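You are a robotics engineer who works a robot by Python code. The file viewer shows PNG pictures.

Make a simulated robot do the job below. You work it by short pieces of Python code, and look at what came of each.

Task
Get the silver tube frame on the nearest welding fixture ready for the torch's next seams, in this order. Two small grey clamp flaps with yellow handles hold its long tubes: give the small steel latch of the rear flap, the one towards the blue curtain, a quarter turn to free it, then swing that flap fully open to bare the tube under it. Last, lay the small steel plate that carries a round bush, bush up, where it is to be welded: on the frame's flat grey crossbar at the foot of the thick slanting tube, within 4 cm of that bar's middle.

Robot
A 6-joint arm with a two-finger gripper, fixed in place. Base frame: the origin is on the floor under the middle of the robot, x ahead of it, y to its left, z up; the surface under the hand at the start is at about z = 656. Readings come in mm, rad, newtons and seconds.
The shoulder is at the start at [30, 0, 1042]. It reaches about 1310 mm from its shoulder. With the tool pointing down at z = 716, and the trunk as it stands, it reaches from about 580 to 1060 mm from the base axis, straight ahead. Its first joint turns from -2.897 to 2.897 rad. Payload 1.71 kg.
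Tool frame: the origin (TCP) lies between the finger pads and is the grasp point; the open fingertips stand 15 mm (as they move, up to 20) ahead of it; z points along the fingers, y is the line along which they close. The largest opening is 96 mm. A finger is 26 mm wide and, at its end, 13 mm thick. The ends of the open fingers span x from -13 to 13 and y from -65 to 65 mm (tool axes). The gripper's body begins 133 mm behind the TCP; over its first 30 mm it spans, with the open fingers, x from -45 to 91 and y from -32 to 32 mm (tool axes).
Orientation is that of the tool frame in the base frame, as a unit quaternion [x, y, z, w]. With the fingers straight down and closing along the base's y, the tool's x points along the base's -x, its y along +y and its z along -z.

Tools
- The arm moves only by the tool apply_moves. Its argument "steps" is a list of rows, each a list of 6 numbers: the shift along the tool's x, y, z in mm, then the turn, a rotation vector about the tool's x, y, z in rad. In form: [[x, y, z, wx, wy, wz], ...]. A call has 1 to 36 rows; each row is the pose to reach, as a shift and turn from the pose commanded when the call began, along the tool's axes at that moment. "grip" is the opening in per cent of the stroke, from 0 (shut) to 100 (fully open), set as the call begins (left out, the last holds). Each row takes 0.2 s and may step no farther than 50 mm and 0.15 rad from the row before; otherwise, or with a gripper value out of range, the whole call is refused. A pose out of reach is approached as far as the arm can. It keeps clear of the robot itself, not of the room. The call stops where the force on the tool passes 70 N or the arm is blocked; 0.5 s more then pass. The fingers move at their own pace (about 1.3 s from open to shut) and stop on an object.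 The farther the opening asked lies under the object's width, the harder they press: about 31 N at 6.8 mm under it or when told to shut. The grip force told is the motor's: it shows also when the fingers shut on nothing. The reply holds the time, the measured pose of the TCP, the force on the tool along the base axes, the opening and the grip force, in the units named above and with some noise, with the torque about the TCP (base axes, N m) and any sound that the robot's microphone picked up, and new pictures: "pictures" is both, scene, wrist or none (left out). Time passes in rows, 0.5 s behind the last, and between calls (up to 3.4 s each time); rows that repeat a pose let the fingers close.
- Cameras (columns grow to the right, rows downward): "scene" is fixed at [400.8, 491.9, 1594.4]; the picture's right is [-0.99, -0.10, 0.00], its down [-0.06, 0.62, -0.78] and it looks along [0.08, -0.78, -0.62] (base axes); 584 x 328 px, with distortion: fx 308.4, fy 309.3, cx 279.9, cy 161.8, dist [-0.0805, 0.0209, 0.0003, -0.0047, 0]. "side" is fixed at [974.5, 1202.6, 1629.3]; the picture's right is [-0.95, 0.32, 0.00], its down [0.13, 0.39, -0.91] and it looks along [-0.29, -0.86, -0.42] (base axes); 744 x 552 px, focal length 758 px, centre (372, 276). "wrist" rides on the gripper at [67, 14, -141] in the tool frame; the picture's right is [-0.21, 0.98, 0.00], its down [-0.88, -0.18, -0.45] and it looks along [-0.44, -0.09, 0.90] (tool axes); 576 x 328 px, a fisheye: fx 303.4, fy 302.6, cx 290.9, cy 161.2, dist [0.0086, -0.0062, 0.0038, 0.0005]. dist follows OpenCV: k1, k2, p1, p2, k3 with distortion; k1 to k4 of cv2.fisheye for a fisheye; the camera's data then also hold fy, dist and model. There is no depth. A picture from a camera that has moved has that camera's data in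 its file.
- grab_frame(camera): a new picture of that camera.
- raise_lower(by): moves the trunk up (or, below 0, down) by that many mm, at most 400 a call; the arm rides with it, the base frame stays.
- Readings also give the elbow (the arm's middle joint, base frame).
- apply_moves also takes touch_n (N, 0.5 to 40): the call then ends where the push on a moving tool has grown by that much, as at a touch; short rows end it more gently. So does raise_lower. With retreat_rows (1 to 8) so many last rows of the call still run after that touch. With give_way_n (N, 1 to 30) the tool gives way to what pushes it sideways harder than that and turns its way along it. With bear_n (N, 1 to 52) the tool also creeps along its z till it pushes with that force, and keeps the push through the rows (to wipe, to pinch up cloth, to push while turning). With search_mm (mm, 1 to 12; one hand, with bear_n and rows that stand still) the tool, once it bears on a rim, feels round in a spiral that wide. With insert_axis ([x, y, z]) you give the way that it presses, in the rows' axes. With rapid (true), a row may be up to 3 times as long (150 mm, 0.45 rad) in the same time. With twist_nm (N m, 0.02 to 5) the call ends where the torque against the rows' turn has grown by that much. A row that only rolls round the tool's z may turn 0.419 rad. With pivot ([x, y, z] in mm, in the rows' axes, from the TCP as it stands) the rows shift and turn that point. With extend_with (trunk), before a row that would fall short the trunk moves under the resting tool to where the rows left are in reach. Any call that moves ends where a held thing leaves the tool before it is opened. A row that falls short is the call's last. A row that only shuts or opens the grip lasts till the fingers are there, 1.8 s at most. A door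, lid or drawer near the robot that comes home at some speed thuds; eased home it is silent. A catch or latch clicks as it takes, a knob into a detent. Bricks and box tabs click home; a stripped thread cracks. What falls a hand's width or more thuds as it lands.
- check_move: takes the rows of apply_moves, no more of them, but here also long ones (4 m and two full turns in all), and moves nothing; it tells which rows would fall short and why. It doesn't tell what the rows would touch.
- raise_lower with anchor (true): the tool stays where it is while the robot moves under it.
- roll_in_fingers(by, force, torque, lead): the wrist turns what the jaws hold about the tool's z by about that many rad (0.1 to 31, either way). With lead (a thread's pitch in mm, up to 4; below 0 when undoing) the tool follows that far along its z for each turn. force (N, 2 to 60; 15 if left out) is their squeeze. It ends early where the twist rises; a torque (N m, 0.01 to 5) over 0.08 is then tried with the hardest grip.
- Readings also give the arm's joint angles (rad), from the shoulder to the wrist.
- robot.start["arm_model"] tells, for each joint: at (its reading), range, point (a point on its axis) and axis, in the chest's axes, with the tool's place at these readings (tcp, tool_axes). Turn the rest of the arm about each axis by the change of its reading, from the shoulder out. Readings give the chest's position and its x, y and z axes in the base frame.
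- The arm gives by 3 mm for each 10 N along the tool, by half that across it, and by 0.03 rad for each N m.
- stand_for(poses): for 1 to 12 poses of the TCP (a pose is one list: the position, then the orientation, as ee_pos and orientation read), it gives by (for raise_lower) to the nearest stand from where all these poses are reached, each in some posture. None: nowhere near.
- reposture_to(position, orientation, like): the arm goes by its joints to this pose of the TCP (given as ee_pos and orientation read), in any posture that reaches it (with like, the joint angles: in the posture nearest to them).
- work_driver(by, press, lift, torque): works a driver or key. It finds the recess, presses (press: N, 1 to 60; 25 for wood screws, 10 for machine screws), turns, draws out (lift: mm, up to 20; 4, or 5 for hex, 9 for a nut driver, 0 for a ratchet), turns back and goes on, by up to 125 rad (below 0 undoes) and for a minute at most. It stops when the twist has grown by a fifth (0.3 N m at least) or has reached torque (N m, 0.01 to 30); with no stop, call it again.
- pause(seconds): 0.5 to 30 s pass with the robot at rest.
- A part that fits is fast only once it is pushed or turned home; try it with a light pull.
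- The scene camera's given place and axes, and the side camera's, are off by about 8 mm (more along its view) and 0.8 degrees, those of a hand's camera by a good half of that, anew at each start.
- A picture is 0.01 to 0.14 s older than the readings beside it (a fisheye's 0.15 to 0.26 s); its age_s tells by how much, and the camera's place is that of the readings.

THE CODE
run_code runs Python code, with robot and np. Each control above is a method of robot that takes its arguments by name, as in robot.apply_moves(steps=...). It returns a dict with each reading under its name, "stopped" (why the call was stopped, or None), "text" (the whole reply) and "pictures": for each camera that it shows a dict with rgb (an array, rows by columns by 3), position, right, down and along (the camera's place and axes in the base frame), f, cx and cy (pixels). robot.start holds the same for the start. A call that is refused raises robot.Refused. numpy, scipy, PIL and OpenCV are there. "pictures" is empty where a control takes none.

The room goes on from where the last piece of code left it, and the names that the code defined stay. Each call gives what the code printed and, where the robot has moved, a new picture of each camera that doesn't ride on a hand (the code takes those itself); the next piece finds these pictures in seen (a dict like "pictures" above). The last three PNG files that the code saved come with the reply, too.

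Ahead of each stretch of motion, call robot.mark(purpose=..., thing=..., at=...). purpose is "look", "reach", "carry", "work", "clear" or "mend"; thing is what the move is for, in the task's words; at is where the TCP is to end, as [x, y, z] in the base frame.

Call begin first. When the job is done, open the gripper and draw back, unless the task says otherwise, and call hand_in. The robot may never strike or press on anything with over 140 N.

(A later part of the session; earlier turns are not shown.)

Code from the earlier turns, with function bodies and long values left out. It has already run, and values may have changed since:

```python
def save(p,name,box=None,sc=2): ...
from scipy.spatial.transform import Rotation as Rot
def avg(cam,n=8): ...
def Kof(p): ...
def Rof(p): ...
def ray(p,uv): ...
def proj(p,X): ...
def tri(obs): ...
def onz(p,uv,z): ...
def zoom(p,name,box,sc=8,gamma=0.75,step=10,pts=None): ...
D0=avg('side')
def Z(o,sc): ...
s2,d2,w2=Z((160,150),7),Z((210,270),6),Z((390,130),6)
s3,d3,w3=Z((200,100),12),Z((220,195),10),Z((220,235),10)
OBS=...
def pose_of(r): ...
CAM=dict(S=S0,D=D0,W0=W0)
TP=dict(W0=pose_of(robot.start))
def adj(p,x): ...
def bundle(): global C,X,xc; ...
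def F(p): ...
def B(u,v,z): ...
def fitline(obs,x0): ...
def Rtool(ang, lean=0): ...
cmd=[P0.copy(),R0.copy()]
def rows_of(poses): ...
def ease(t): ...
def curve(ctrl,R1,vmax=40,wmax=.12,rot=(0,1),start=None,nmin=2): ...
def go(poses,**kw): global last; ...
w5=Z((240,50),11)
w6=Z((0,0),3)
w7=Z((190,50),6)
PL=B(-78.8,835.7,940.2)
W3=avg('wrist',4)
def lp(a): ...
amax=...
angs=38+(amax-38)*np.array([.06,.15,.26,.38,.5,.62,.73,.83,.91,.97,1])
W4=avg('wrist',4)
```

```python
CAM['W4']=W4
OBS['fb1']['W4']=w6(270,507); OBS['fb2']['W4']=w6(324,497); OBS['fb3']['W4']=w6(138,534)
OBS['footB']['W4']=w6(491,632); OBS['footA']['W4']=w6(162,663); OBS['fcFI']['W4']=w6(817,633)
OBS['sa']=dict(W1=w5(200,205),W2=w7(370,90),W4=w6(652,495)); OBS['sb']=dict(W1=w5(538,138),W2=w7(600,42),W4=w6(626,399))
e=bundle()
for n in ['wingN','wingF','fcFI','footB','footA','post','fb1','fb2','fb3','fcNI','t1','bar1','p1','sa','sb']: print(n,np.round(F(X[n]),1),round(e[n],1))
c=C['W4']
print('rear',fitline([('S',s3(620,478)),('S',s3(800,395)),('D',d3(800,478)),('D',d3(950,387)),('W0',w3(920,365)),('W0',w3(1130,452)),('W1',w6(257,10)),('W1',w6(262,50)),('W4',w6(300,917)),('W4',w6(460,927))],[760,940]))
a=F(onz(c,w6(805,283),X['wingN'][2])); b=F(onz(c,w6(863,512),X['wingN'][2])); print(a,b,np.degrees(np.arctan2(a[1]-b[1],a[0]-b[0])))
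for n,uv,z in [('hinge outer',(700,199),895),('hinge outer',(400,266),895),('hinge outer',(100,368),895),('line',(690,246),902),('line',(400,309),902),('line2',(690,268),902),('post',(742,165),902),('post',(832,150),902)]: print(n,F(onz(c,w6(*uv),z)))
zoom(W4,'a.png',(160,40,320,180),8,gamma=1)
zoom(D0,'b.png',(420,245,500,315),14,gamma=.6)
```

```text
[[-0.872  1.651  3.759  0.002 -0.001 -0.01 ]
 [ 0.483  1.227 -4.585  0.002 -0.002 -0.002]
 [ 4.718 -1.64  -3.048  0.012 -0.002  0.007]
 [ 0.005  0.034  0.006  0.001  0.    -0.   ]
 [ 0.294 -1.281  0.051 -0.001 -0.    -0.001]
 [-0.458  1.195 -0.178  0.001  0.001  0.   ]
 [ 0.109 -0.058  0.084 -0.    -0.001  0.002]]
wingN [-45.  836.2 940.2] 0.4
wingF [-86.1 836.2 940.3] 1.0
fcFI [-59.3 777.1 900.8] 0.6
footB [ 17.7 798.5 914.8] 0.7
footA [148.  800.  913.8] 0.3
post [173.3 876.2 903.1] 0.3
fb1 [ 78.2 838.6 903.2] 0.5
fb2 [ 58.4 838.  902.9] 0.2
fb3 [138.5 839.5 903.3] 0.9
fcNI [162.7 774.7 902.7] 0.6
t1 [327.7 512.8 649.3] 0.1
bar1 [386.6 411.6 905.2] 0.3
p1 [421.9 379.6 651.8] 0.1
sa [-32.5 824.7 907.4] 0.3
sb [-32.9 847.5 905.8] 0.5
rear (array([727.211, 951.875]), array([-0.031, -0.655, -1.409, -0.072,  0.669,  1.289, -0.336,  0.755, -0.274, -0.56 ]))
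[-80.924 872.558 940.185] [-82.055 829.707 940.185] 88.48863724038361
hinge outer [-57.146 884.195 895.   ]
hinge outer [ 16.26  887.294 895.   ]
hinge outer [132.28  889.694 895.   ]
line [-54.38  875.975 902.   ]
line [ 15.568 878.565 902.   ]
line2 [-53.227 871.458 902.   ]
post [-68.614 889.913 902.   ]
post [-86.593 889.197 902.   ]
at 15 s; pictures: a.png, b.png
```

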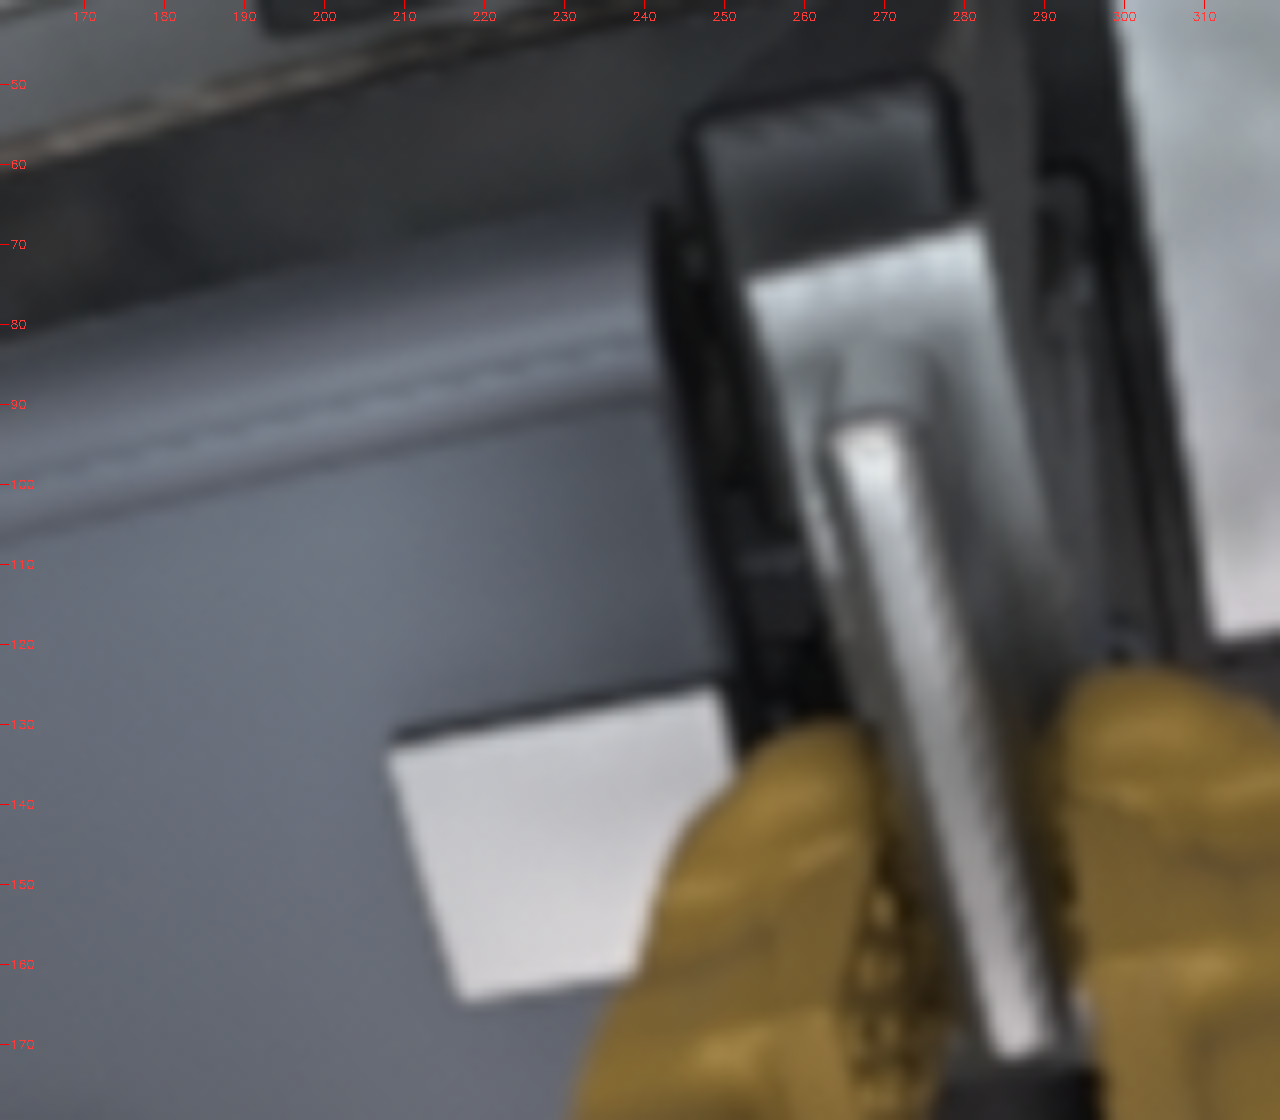

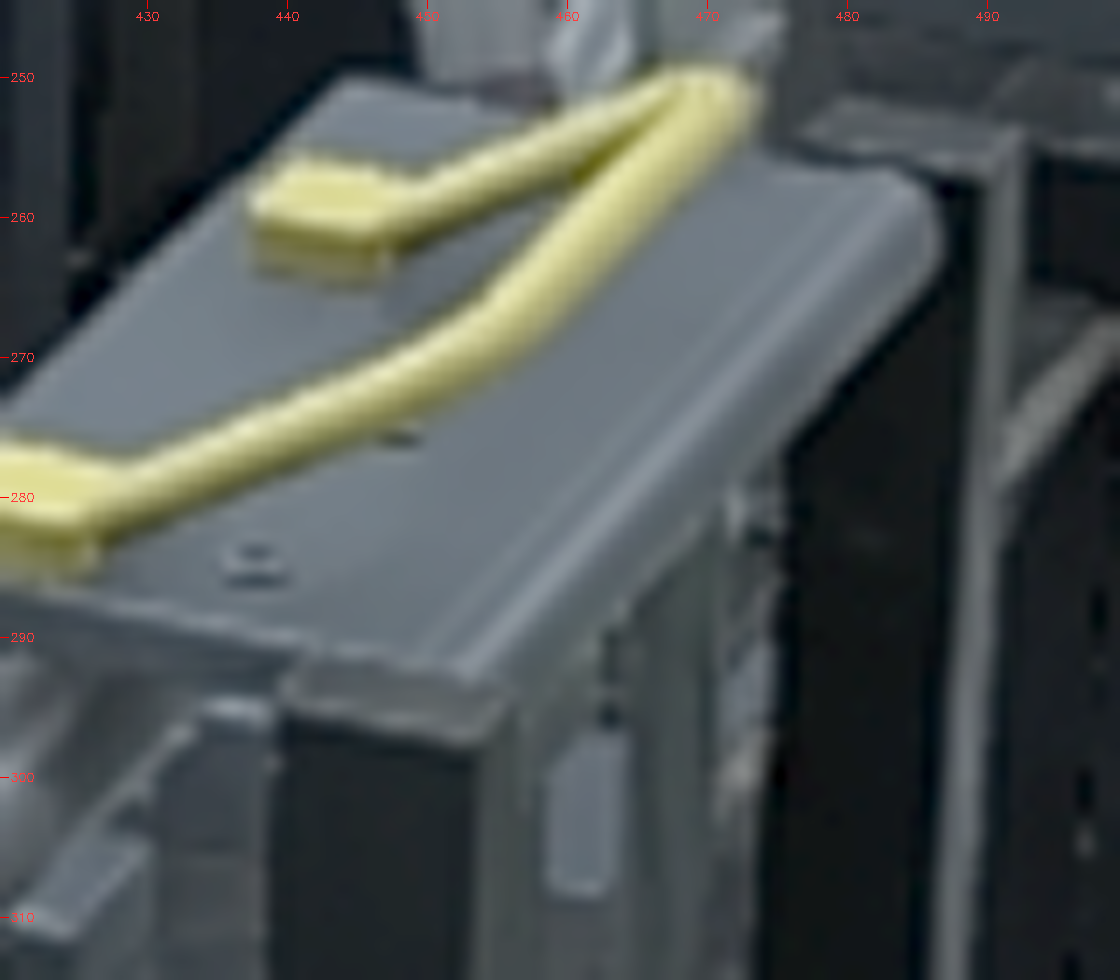

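```python
H=np.array([876.,891.]); G=np.array([727.,952.]); UH=82.
def arc(th,g=None):
    g=G if g is None else g
    r=np.linalg.norm(g-H); a=np.arctan2(g[1]-H[1],H[0]-g[0])+np.radians(th)
    return B(UH,H[0]-r*np.cos(a),H[1]+r*np.sin(a))
for L0,k in ((-60,.65),(-60,.55),(-50,.5)):
    print(L0,k,robot.check_move(steps=rows_of([(B(-70,836,1000),Rtool(0))]+[(arc(t),Rtool(45,L0+k*t)) for t in range(0,141,10)]))['text'])
print(tri([(C['S'],(207,52)),(C['D'],(123,150))]), F(tri([(C['S'],(207,52)),(C['D'],(123,150))])[0]))
Rg=Rtool(45,-58); zg=Rg[:,2]
robot.mark(purpose='clear',thing='small steel latch of the rear flap',at=B(-80.5,837,985).tolist())
go([(cmd[0],cmd[1])],grip=30)
pre=arc(0)-zg*50
robot.mark(purpose='reach',thing='yellow handle of the rear flap',at=arc(0).tolist())
path=curve([B(-80.5,837.5,1030),B(-20,790,1060),pre-zg*45,pre],Rg,rot=(.2,.97),vmax=35,wmax=.135)
print(len(path)); 
for p,r in path[:8]: print(F(p),Rot.from_matrix(cmd[1].T@r).magnitude())
t=robot.check_move(steps=rows_of(path))['text']; print(t)
```

```text
-60 0.65 would fall short: row 14, 15, 16 (row 14: the arm is stretched; short by 13.0 mm and 0.052 rad; no clear posture reaches the last pose from here; with extend_with the robot looks for a place from which the rows are in reach)
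-60 0.55 would fall short: row 16 (row 16: the arm is stretched; short by 29.0 mm and 0.105 rad; no clear posture reaches the last pose from here; it does with the tool turned by [-0.367, -0.384, 0.0] rad about the base axes; with extend_with the robot looks for a place from which the rows are in reach)
-50 0.5 would fall short: row 15, 16 (row 15: the arm is stretched; short by 15.0 mm and 0.052 rad; no clear posture reaches the last pose from here; it does with the tool turned by [-0.367, -0.384, 0.0] rad about the base axes; with extend_with the robot looks for a place from which the rows are in reach)
(array([  966.5, -1164.5,  1018.7]), array([-0.1, -0.6,  0.1,  0.3])) [-140.007 1506.845 1018.7  ]
time: 16.5
ee_pos: [534.6, -648.6, 939.9]
orientation: [0.926, -0.377, 0.0, -0.004]
wrist_force: [0.2, -0.1, 0.0]
mean force: [0.09, -0.01, -0.11]
moment: [-0.02, 0.0, -0.01]
opening: 29.2
finger_force: 0.1
joint angles: [0.929, 0.675, 0.0, 2.093, 0.019, 1.566, 2.986]
elbow: [218.1, -250.5, 1431.1]
joints allow a turn about the tool's z of: [0.0, -5.934]
trunk travel left (down, up): [-209.0, 181.0]
chest position: [15.7, -0.3, 1041.3]
chest axes: [[0.9999, 0.0, -0.0157], [0.0, 1.0, 0.0001], [0.0157, -0.0001, 0.9999]]
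stopped None | uvz [-80.61  836.649 939.9  ] aim [-80.559 837.499 940.2  ] rot err [0.003 0.007 0.047] F uvz [0.071 0.212 0.   ] M [-0.014 -0.014 -0.01 ]
27
[-80.553 837.494 941.636] 0.0
[-80.467 837.429 945.732] 0.0
[-80.128 837.157 952.092] 0.0
[-79.286 836.459 960.23 ] 0.0
[-77.653 835.061 969.603] 0.0
[-74.938 832.653 979.631] 0.004498417907823687
[-70.879 828.922 989.729] 0.030942852899532015
[-65.274 823.586 999.336] 0.07894665005096427
would fall short: row 4, 5, 6 (row 4: joint 6 at its end (1 is at the shoulder); short by 9.0 mm and 0.017 rad; another posture of the arm reaches the last pose; with extend_with the robot looks for a place from which the rows are in reach)
at 17 s; pictures: scene, side
```

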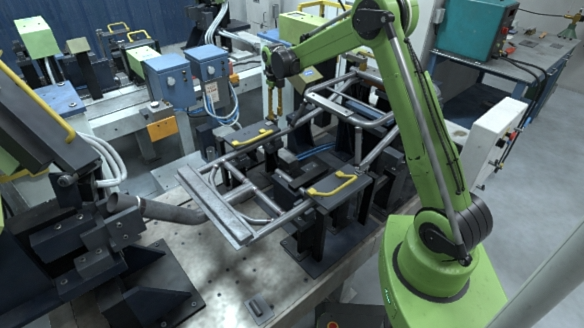

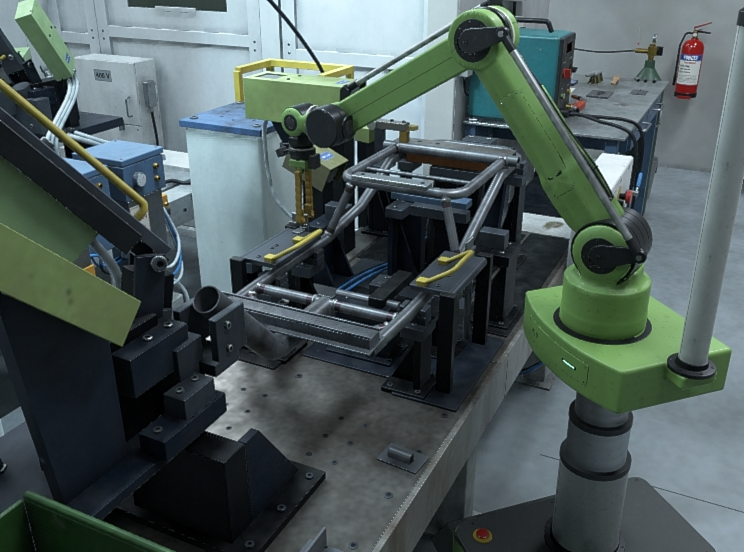

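```python
def lean(t): return min(-28+.32*t,8)
Rg=Rtool(45,lean(0)); zg=Rg[:,2]; pre=arc(0)-zg*42
path=curve([B(-80.5,837,1030),B(0,780,1050),pre-zg*45,pre],Rg,rot=(.2,.98),vmax=35,wmax=.14,start=(B(-80.5,837,940.2),Rtool(45-88)))
print(len(path))
for p,r in path[:9]: print(F(p),Rot.from_matrix(cmd[1].T@r).magnitude())
t=robot.check_move(steps=rows_of(path))['text']; print(t)
if t.startswith('every'):
    robot.mark(purpose='reach',thing='yellow handle of the rear flap',at=arc(0).tolist())
    go(path,grip=42)
    W5=avg('wrist',6); TP['W5']=pose_of(last); D5=avg('side',6); S5=avg('scene',6)
    zoom(W5,'a.png',(0,0,576,328),3,step=20)
    zoom(D5,'b.png',(220,170,370,295),8)
```

```text
22
[-80.483 836.988 942.344] 0.06981317007977318
[-80.242 836.816 948.34 ] 0.06981317007977318
[-79.299 836.132 957.354] 0.06981317007977318
[-77.041 834.463 968.4  ] 0.06981317007977318
[-72.87  831.31  980.446] 0.07522058428705909
[-66.329 826.237 992.51 ] 0.10738004322908247
[ -57.187  818.953 1003.722] 0.16623262375263254
[ -45.491  809.374 1013.383] 0.24813884324018065
[ -31.567  797.668 1020.987] 0.34915757299041883
every row is in reach
time: 21.3
ee_pos: [556.8, -441.4, 989.3]
orientation: [0.895, 0.376, 0.094, 0.221]
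wrist_force: [0.5, -0.5, -0.1]
moment: [0.02, 0.01, 0.0]
opening: 40.0
finger_force: 0.0
joint angles: [0.705, 0.225, 0.0, 2.302, -0.024, 1.073, 1.648]
elbow: [114.1, -74.2, 1527.4]
joints allow a turn about the tool's z of: [1.222, -4.538]
trunk travel left (down, up): [-209.0, 181.0]
chest position: [15.6, -0.3, 1041.3]
chest axes: [[0.9999, 0.0, -0.0155], [0.0, 1.0, 0.0002], [0.0155, -0.0002, 0.9999]]
stopped None | uvz [ 81.6   705.834 989.3  ] aim [ 82.    707.282 989.084] rot err [0.004 0.002 0.011] F uvz [ 0.     0.707 -0.1  ] M [0.021 0.007 0.   ]
at 21 s; pictures: scene, side, a.png, b.png
```

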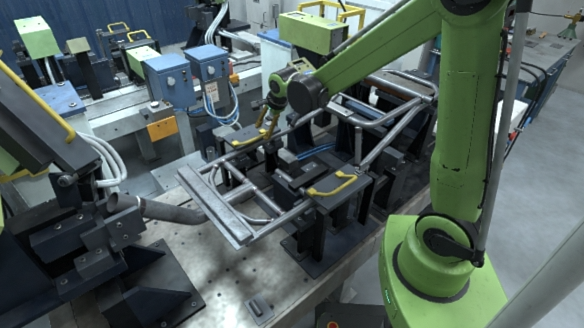

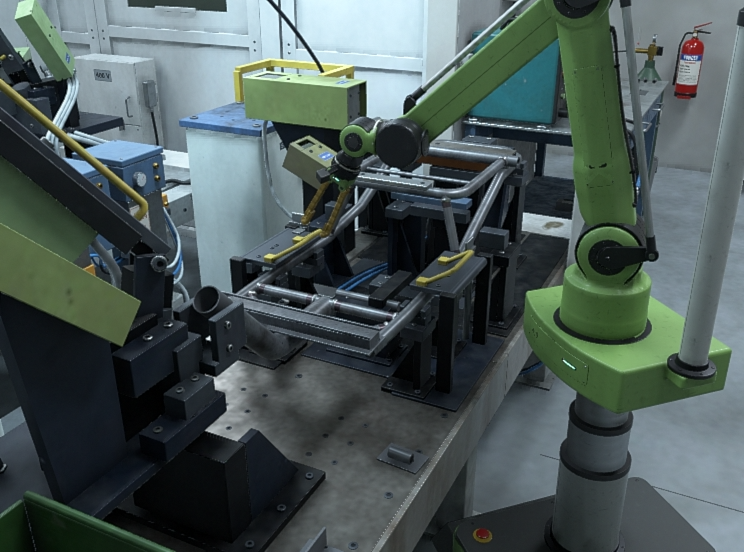

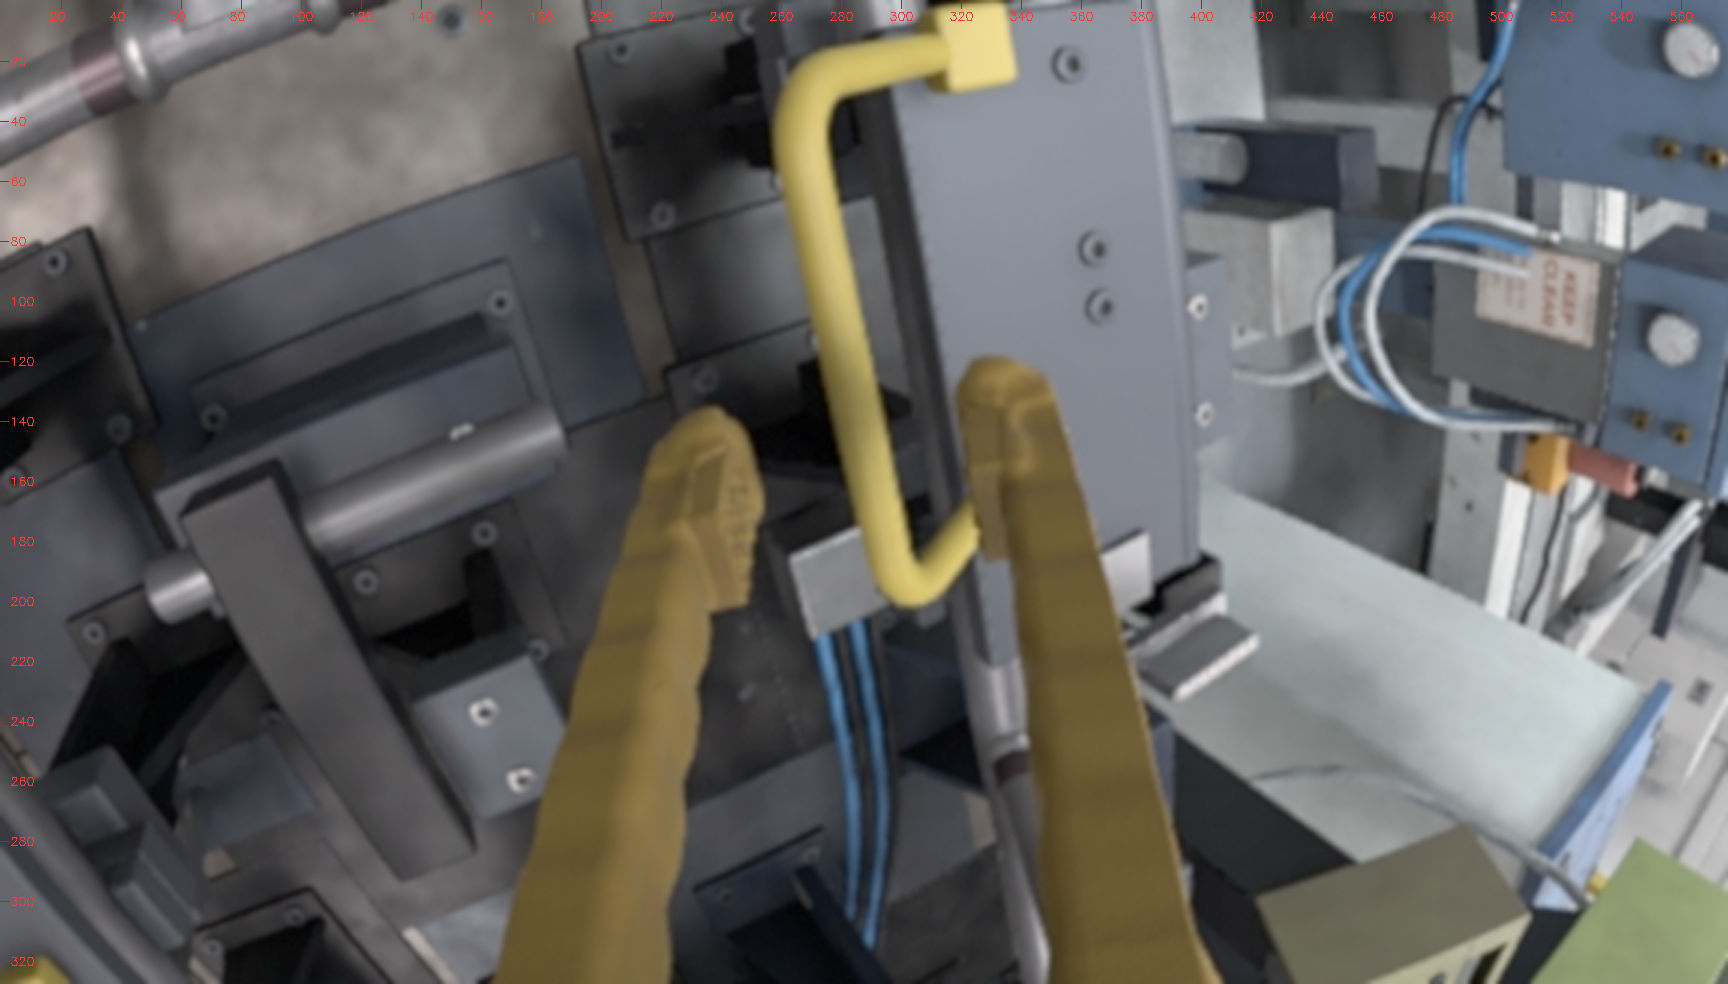

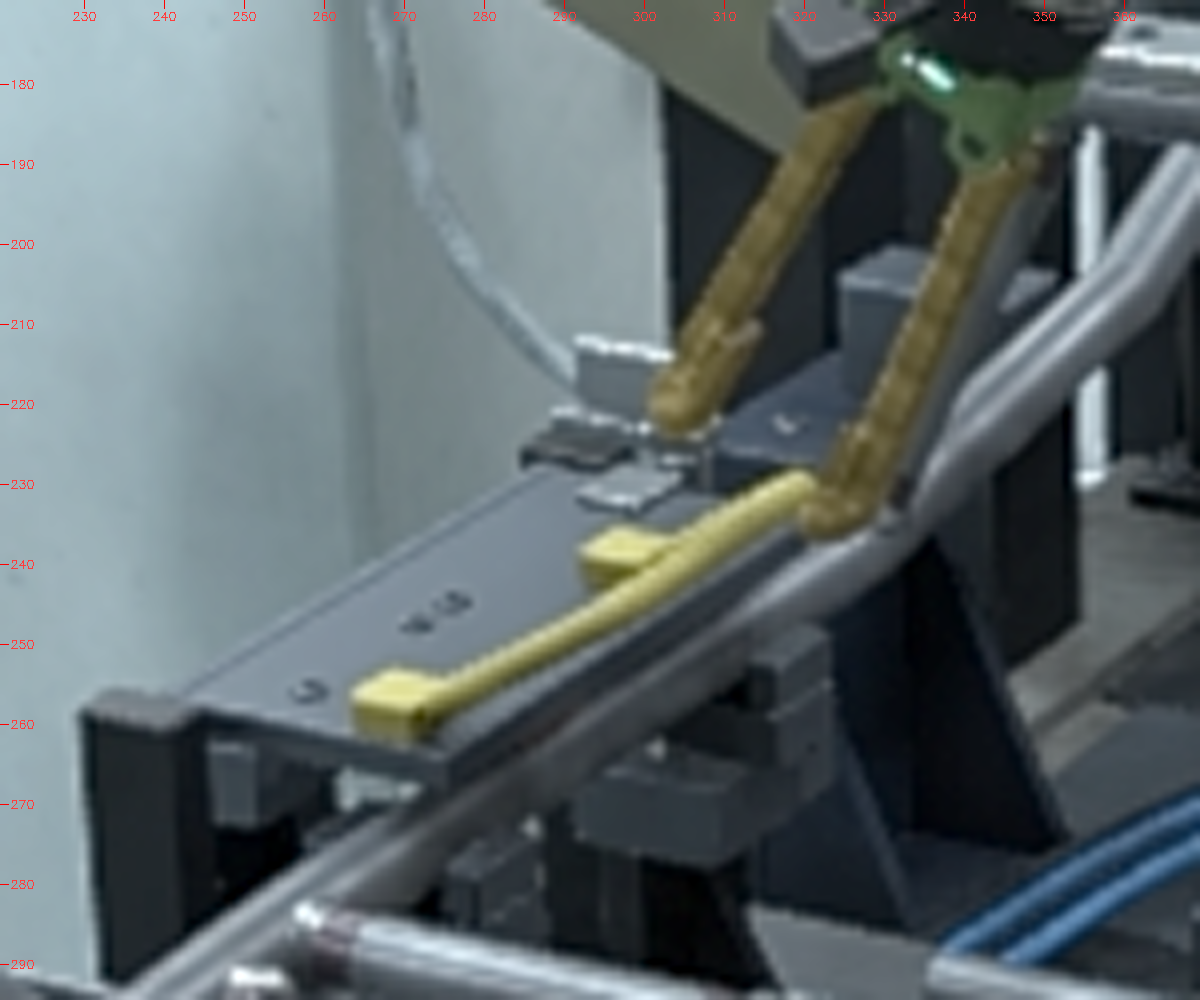

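```python
CAM['W5']=W5
OBS['fb1']['W5']=w6(1097,247); OBS['fb2']['W5']=w6(1103,306); OBS['fb3']['W5']=w6(1071,63); OBS['footA']['W5']=w6(979,43); OBS['fcFI']['W5']=w6(990,665); OBS['sb']['W5']=w6(1146,532)
e=bundle()
for n in ['wingN','wingF','fcFI','footB','footA','post','fb1','fb2','fb3','fcNI','t1','bar1','p1','sa','sb']: print(n,np.round(F(X[n]),1),round(e[n],1))
print('rear',fitline([('S',s3(620,478)),('S',s3(800,395)),('D',d3(800,478)),('D',d3(950,387)),('W0',w3(920,365)),('W0',w3(1130,452)),('W1',w6(257,10)),('W1',w6(262,50)),('W4',w6(300,917)),('W4',w6(460,927)),('W5',w6(812,200)),('W5',w6(876,500))],[760,940]))
print(F(onz(C['W5'],w6(826,400),952)),F(onz(C['W5'],w6(882,388),952)))
```

```text
[[-1.585  0.92   2.351  0.004 -0.001 -0.01 ]
 [ 0.245 -0.759 -6.511  0.003 -0.003 -0.001]
 [ 3.937 -1.784 -3.664  0.011 -0.005  0.005]
 [-0.01   0.002  0.02   0.     0.001  0.   ]
 [ 0.184 -1.594  0.075 -0.001 -0.    -0.001]
 [-0.415  0.801 -0.158  0.001  0.001 -0.   ]
 [-0.013 -0.218  0.306 -0.001 -0.002  0.006]
 [ 0.21   0.22  -0.256  0.001 -0.001 -0.001]]
wingN [-44.6 836.  938.8] 0.5
wingF [-86.  836.  938.9] 0.9
fcFI [-59.  776.3 898.5] 0.6
footB [ 18.5 798.1 913.5] 0.7
footA [148.8 799.3 912.4] 0.5
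post [174.  875.8 902. ] 0.3
fb1 [ 78.8 838.5 902.2] 0.6
fb2 [ 58.8 838.1 902.2] 0.3
fb3 [138.7 838.9 901.9] 1.0
fcNI [163.6 774.  901.9] 0.6
t1 [329.3 511.4 649.2] 0.1
bar1 [388.1 410.5 905.5] 0.4
p1 [423.5 378.2 651.9] 0.1
sa [-31.8 824.5 905.7] 0.3
sb [-32.2 847.6 904.3] 0.5
rear (array([726.301, 950.949]), array([-0.296, -0.846, -1.7  , -0.299,  0.212,  0.749, -0.579,  0.517, -0.484, -0.751,  0.928,  1.223]))
[ 80.094 718.099 952.   ] [ 78.145 731.714 952.   ]
at 21 s; pictures: none, as the robot has not moved
```

```python
H=np.array([876.,890.]); G=np.array([726.,951.]); UH=83.
robot.mark(purpose='reach',thing='yellow handle of the rear flap',at=arc(0).tolist())
go(curve([arc(0)],Rg,vmax=14))
go([(arc(0),Rg)],grip=8)
if 8<last['opening']<16 and np.linalg.norm(last['wrist_force'])<20:
    robot.mark(purpose='work',thing='rear flap: swing fully open',at=arc(100).tolist())
    go([(arc(t),Rtool(45,lean(t))) for t in (1,3,6,10,14.5,19,24,29,34,39,43,46,48)])
    W6=avg('wrist',3); D6=avg('side',3)
    zoom(W6,'a.png',(0,0,576,328),2,step=20)
    zoom(D6,'b.png',(200,150,370,295),7)
```

```text
time: 22.5
ee_pos: [568.9, -454.9, 950.8]
orientation: [0.894, 0.376, 0.095, 0.222]
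wrist_force: [0.3, -0.1, -0.2]
moment: [-0.01, -0.03, 0.0]
opening: 40.0
finger_force: 0.0
joint angles: [0.705, 0.318, 0.0, 2.382, -0.024, 1.073, 1.649]
elbow: [148.4, -100.6, 1517.1]
joints allow a turn about the tool's z of: [1.222, -4.538]
trunk travel left (down, up): [-209.0, 181.0]
chest position: [15.8, -0.3, 1041.3]
chest axes: [[0.9999, 0.0, -0.0158], [0.0, 1.0, 0.0001], [0.0158, -0.0001, 0.9999]]
stopped None | uvz [ 80.61  723.936 950.8  ] aim [ 83. 726. 951.] rot err [0.001 0.003 0.012] F uvz [ 0.141  0.283 -0.2  ] M [-0.028  0.014  0.   ]
time: 23.5
ee_pos: [569.1, -454.9, 951.2]
orientation: [0.895, 0.376, 0.094, 0.221]
wrist_force: [1.9, -1.1, 1.3]
mean force: [0.27, -0.5, 0.14]
moment: [-0.02, 0.01, -0.01]
opening: 8.9
finger_force: 1.1
joint angles: [0.703, 0.318, 0.0, 2.381, -0.026, 1.075, 1.651]
elbow: [148.4, -100.6, 1517.1]
joints allow a turn about the tool's z of: [1.222, -4.538]
trunk travel left (down, up): [-209.0, 181.0]
chest position: [15.8, -0.2, 1041.3]
chest axes: [[0.9999, 0.0, -0.0158], [0.0, 1.0, 0.0], [0.0158, 0.0, 0.9999]]
stopped None | uvz [ 80.752 724.077 951.2  ] aim [ 83. 726. 951.] rot err [0.004 0.002 0.011] F uvz [0.566 2.121 1.3  ] M [-0.007 -0.021 -0.01 ]
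time: 26.6
ee_pos: [637.5, -519.0, 1042.9]
orientation: [0.916, 0.385, 0.042, 0.1]
wrist_force: [0.4, 1.8, -1.1]
moment: [-0.06, 0.0, 0.0]
opening: 8.1
finger_force: 0.7
joint angles: [0.721, 0.442, 0.0, 2.009, -0.002, 1.342, 1.625]
elbow: [193.7, -140.0, 1491.9]
joints allow a turn about the tool's z of: [1.222, -4.538]
trunk travel left (down, up): [-209.0, 181.0]
chest position: [15.6, -0.1, 1041.3]
chest axes: [[0.9999, 0.0, -0.0156], [0.0, 1.0, -0.0001], [0.0156, 0.0001, 0.9999]]
stopped None | uvz [  83.792  817.769 1042.9  ] aim [  83.     820.962 1042.289] rot err [ 0.003 -0.     0.01 ] F uvz [ 1.556 -0.99  -1.1  ] M [-0.042 -0.042  0.   ]
at 27 s; pictures: scene, side, a.png, b.png
```

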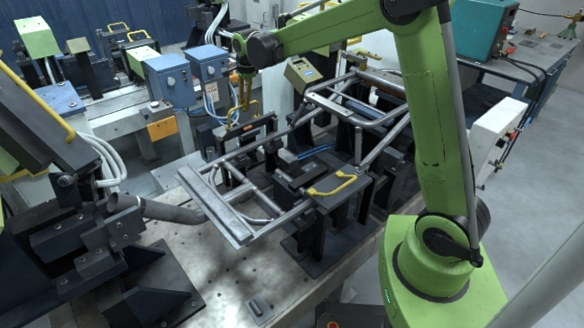

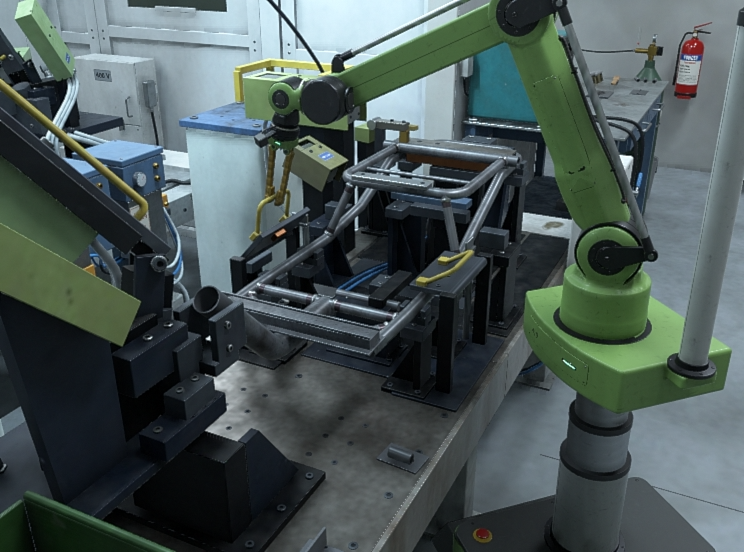

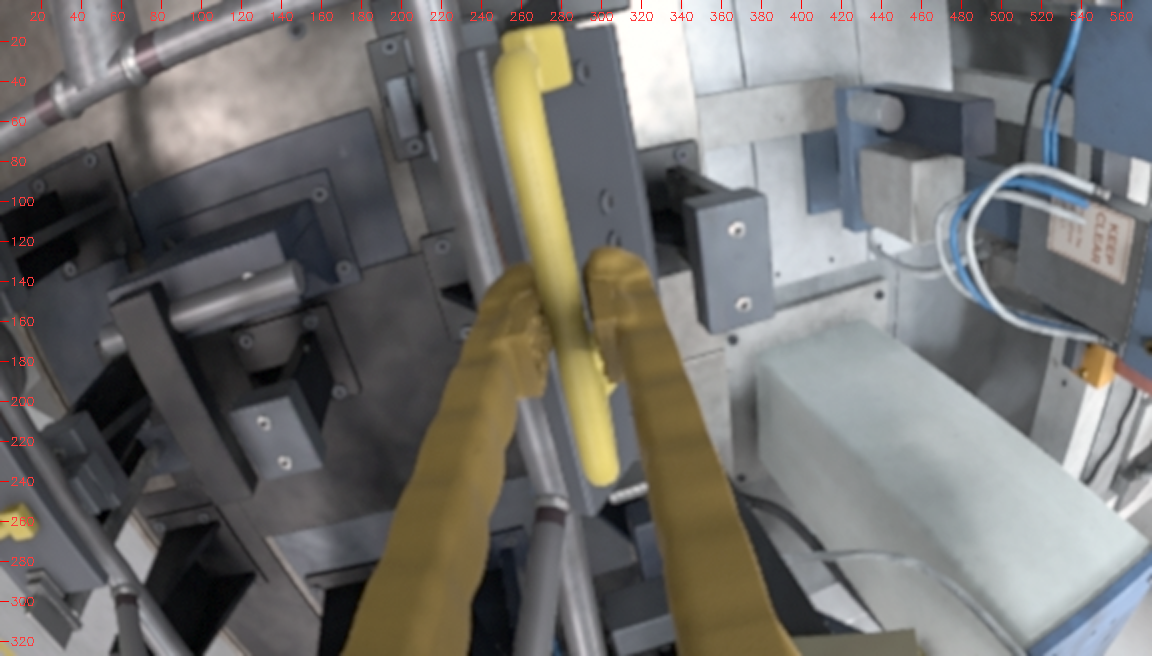

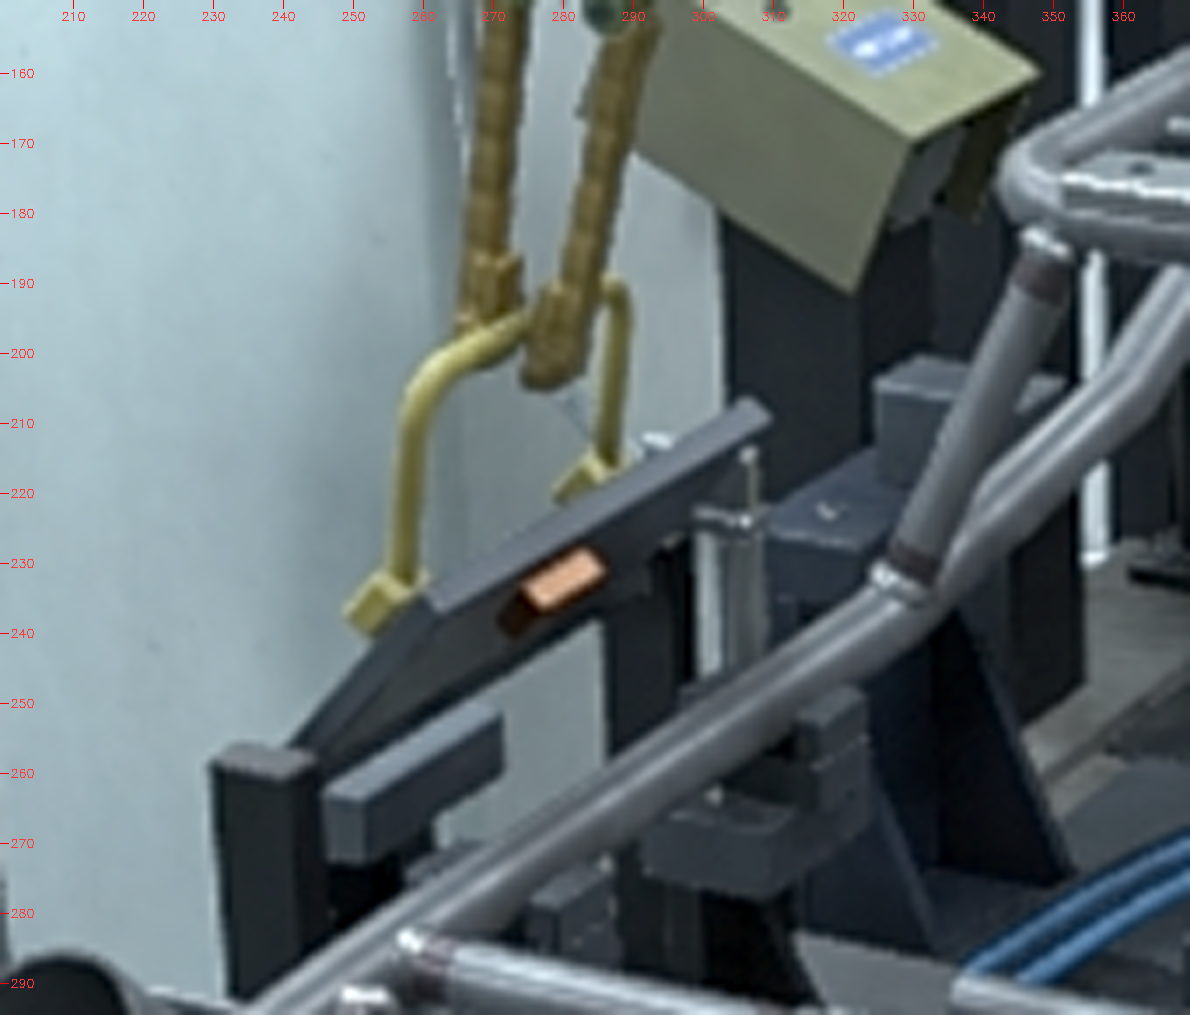

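```python
robot.mark(purpose='work',thing='rear flap: swing fully open',at=arc(110).tolist())
go([(arc(t),Rtool(45,lean(t))) for t in (50,53,57,62,67,72,76.5,80,82.5,84)])
if not last['stopped'] and np.linalg.norm(last['wrist_force'])<8:
    go([(arc(t),Rtool(45,lean(t))) for t in np.arange(85.7,126,1.7)],touch_n=7)
W6=avg('wrist',3); D6=avg('side',3); S6=avg('scene',3)
zoom(W6,'a.png',(0,0,576,328),2,step=20)
zoom(D6,'b.png',(180,150,350,295),7)
print(np.degrees(np.arctan2(F(cmd[0])[2]-H[1],H[0]-F(cmd[0])[1]))-22.1)
```

```text
time: 29.0
ee_pos: [709.6, -590.0, 1046.1]
orientation: [0.921, 0.39, 0.002, 0.01]
wrist_force: [0.2, -0.5, 0.2]
moment: [0.01, 0.02, -0.04]
opening: 8.1
finger_force: 0.6
joint angles: [0.73, 0.726, 0.0, 1.803, 0.009, 1.541, 1.613]
elbow: [274.5, -220.6, 1413.1]
joints allow a turn about the tool's z of: [1.396, -4.538]
trunk travel left (down, up): [-209.0, 181.0]
chest position: [15.8, -0.2, 1041.3]
chest axes: [[0.9999, 0.0, -0.0157], [0.0, 1.0, 0.0], [0.0157, 0.0, 0.9999]]
stopped None | uvz [  84.57   918.956 1046.1  ] aim [  83.     920.987 1045.555] rot err [-0.    -0.004  0.016] F uvz [-0.212  0.495  0.2  ] M [ 0.021 -0.007 -0.04 ]
time: 32.4
ee_pos: [745.6, -625.5, 1018.4]
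orientation: [0.92, 0.388, -0.021, -0.046]
wrist_force: [-1.3, 1.7, 0.3]
moment: [-0.01, 0.0, -0.06]
opening: 8.1
finger_force: 0.7
joint angles: [0.733, 0.944, 0.0, 1.686, 0.01, 1.662, 1.611]
elbow: [331.3, -271.2, 1334.8]
joints allow a turn about the tool's z of: [1.396, -4.538]
trunk travel left (down, up): [-209.0, 181.0]
chest position: [15.7, -0.2, 1041.3]
chest axes: [[0.9999, 0.0, -0.0157], [0.0, 1.0, 0.0], [0.0157, 0.0, 0.9999]]
stopped in row 14: the force on the tool changed by as much as was asked; the commanded pose now lies on the row's line, as far along as the tool got
stopped stopped in row 14: the force on the tool changed by as much as was asked; the commanded pose now lies on the row's line, as far along as the tool got | uvz [  84.924  969.514 1018.4  ] aim [  83.    1011.697  978.359] rot err [-0.038 -0.003  0.013] F uvz [ 0.283 -2.121  0.3  ] M [-0.007 -0.007 -0.06 ]
103.96596418503279
at 32 s; pictures: scene, side, a.png, b.png
```

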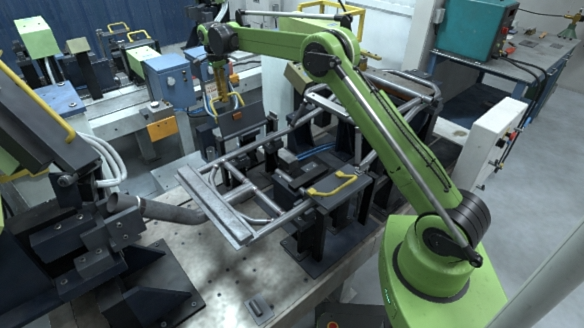

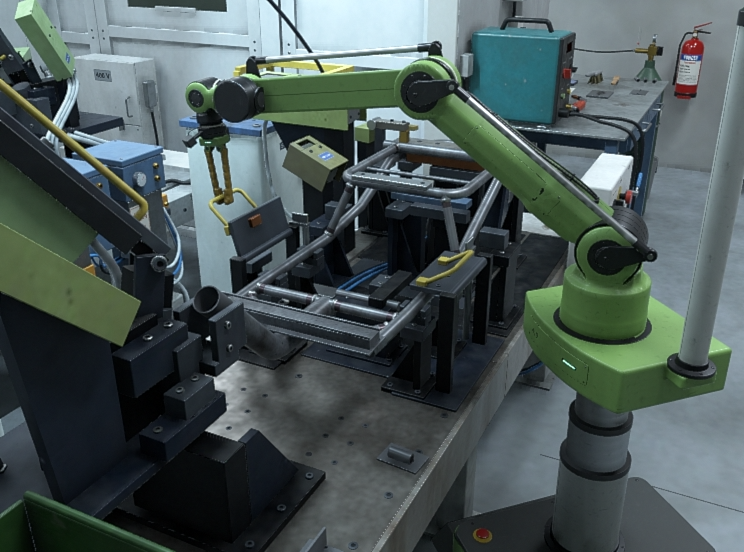

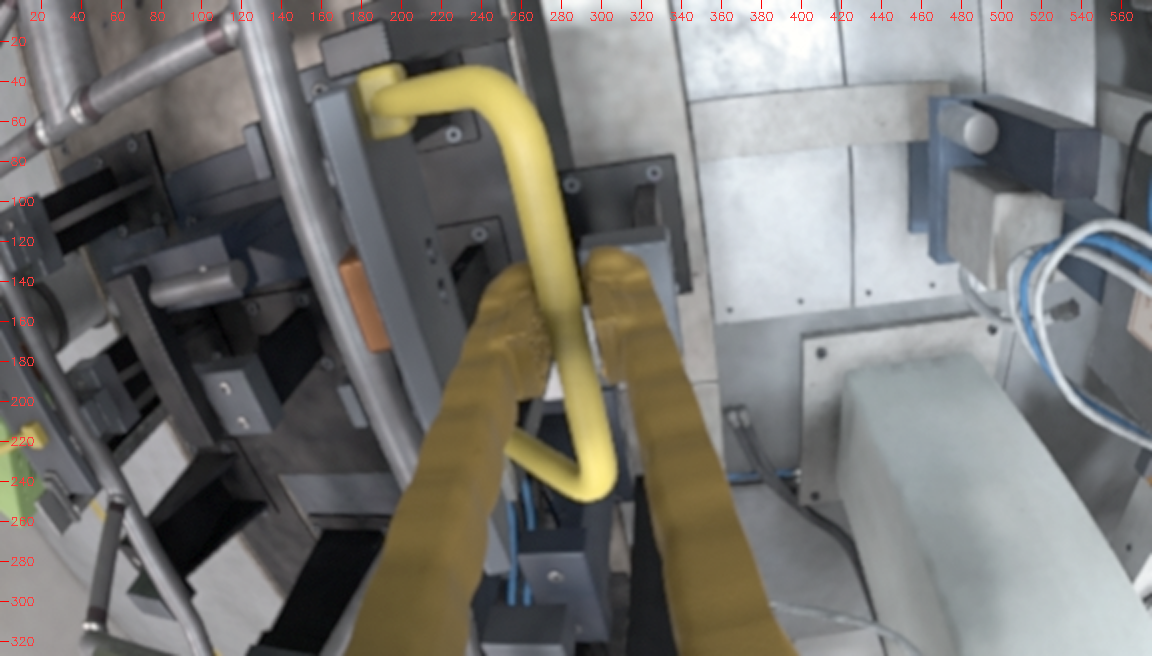

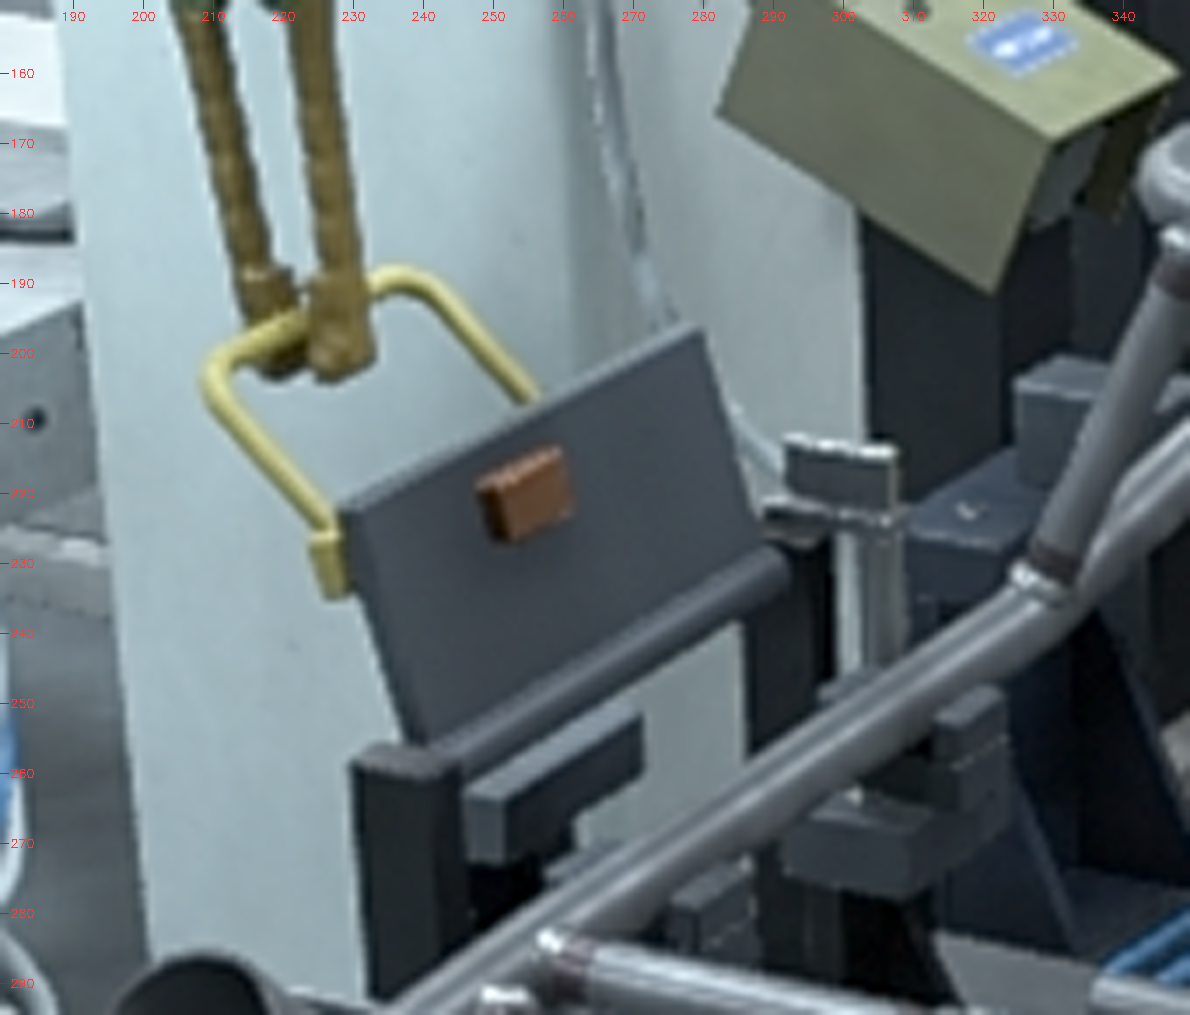

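```python
for n in ['p1','p2','p3','p4','bar1','bar2','fl1','t6','t7']: print(n,F(X[n]))
zb=904
bc=[F(onz(C['S'],s2(*uv),zb)) for uv in [(563,634),(648,590),(122,141),(190,112)]]; print(np.array(bc),np.mean(bc,0))
for cam,z_,pts in (('S',s2,[(586,1066),(694,1229),(804,1155),(695,1000)]),('D',d2,[(1001,1131),(1230,1221),(1316,1124),(1089,1038)])):
    pc=np.array([F(onz(C[cam],z_(*uv),652)) for uv in pts]); print(cam,pc,pc.mean(0))
print('chest corner',tri([(C['S'],(389,215.5)),(C['D'],(526,291))]), F(tri([(C['S'],(389,215.5)),(C['D'],(526,291))])[0]))
print('table edge',F(onz(C['D'],d2(1450,1010),649)),F(onz(C['S'],s2(1000,1060),649)))
def pq(p,R): return [*map(float,p),*map(float,Rot.from_matrix(R).as_quat())]
for L in (0,-5,-10,-15,-20):
    print(L,robot.stand_for(poses=[pq(B(396,331,672),Rtool(135,L)),pq(B(396,320,800),Rtool(135,L)),pq(B(396,320,980),Rtool(135,L)),pq(B(367,630,925),Rtool(135,L))])['text'])
zoom(D6,'a.png',(170,60,300,210),8)
zoom(D6,'b.png',(365,430,440,485),16,step=5)
zoom(S6,'c.png',(235,285,285,328),22,step=5)
```

```text
p1 [423.489 378.235 651.927]
p2 [428.994 290.95  649.129]
p3 [373.793 283.535 652.678]
p4 [367.646 371.263 654.881]
bar1 [388.063 410.522 905.457]
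bar2 [347.439 410.47  901.135]
fl1 [404.038 404.467 877.812]
t6 [469.497 451.365 649.23 ]
t7 [219.255 311.277 649.335]
[[386.82  410.819 904.   ]
 [348.892 406.991 904.   ]
 [388.753 801.142 904.   ]
 [352.07  800.004 904.   ]] [369.134 604.739 904.   ]
S [[423.524 378.549 652.   ]
 [429.527 289.01  652.   ]
 [373.622 283.966 652.   ]
 [366.838 372.705 652.   ]] [398.378 331.058 652.   ]
D [[423.618 378.043 652.   ]
 [432.178 290.01  652.   ]
 [373.003 283.757 652.   ]
 [364.195 372.791 652.   ]] [398.249 331.15  652.   ]
chest corner (array([ 126.2, -177.8,  863.6]), array([-0.3, -0.3,  0.3,  0.1])) [-36.487 214.96  863.6  ]
table edge [289.722 266.818 649.   ] [277.838 261.808 649.   ]
0 by: -100.0
-5 by: -100.0
-10 by: -200.0
-15 by: -200.0
-20 by: -200.0
at 32 s; pictures: scene, side, a.png, b.png, c.png
```

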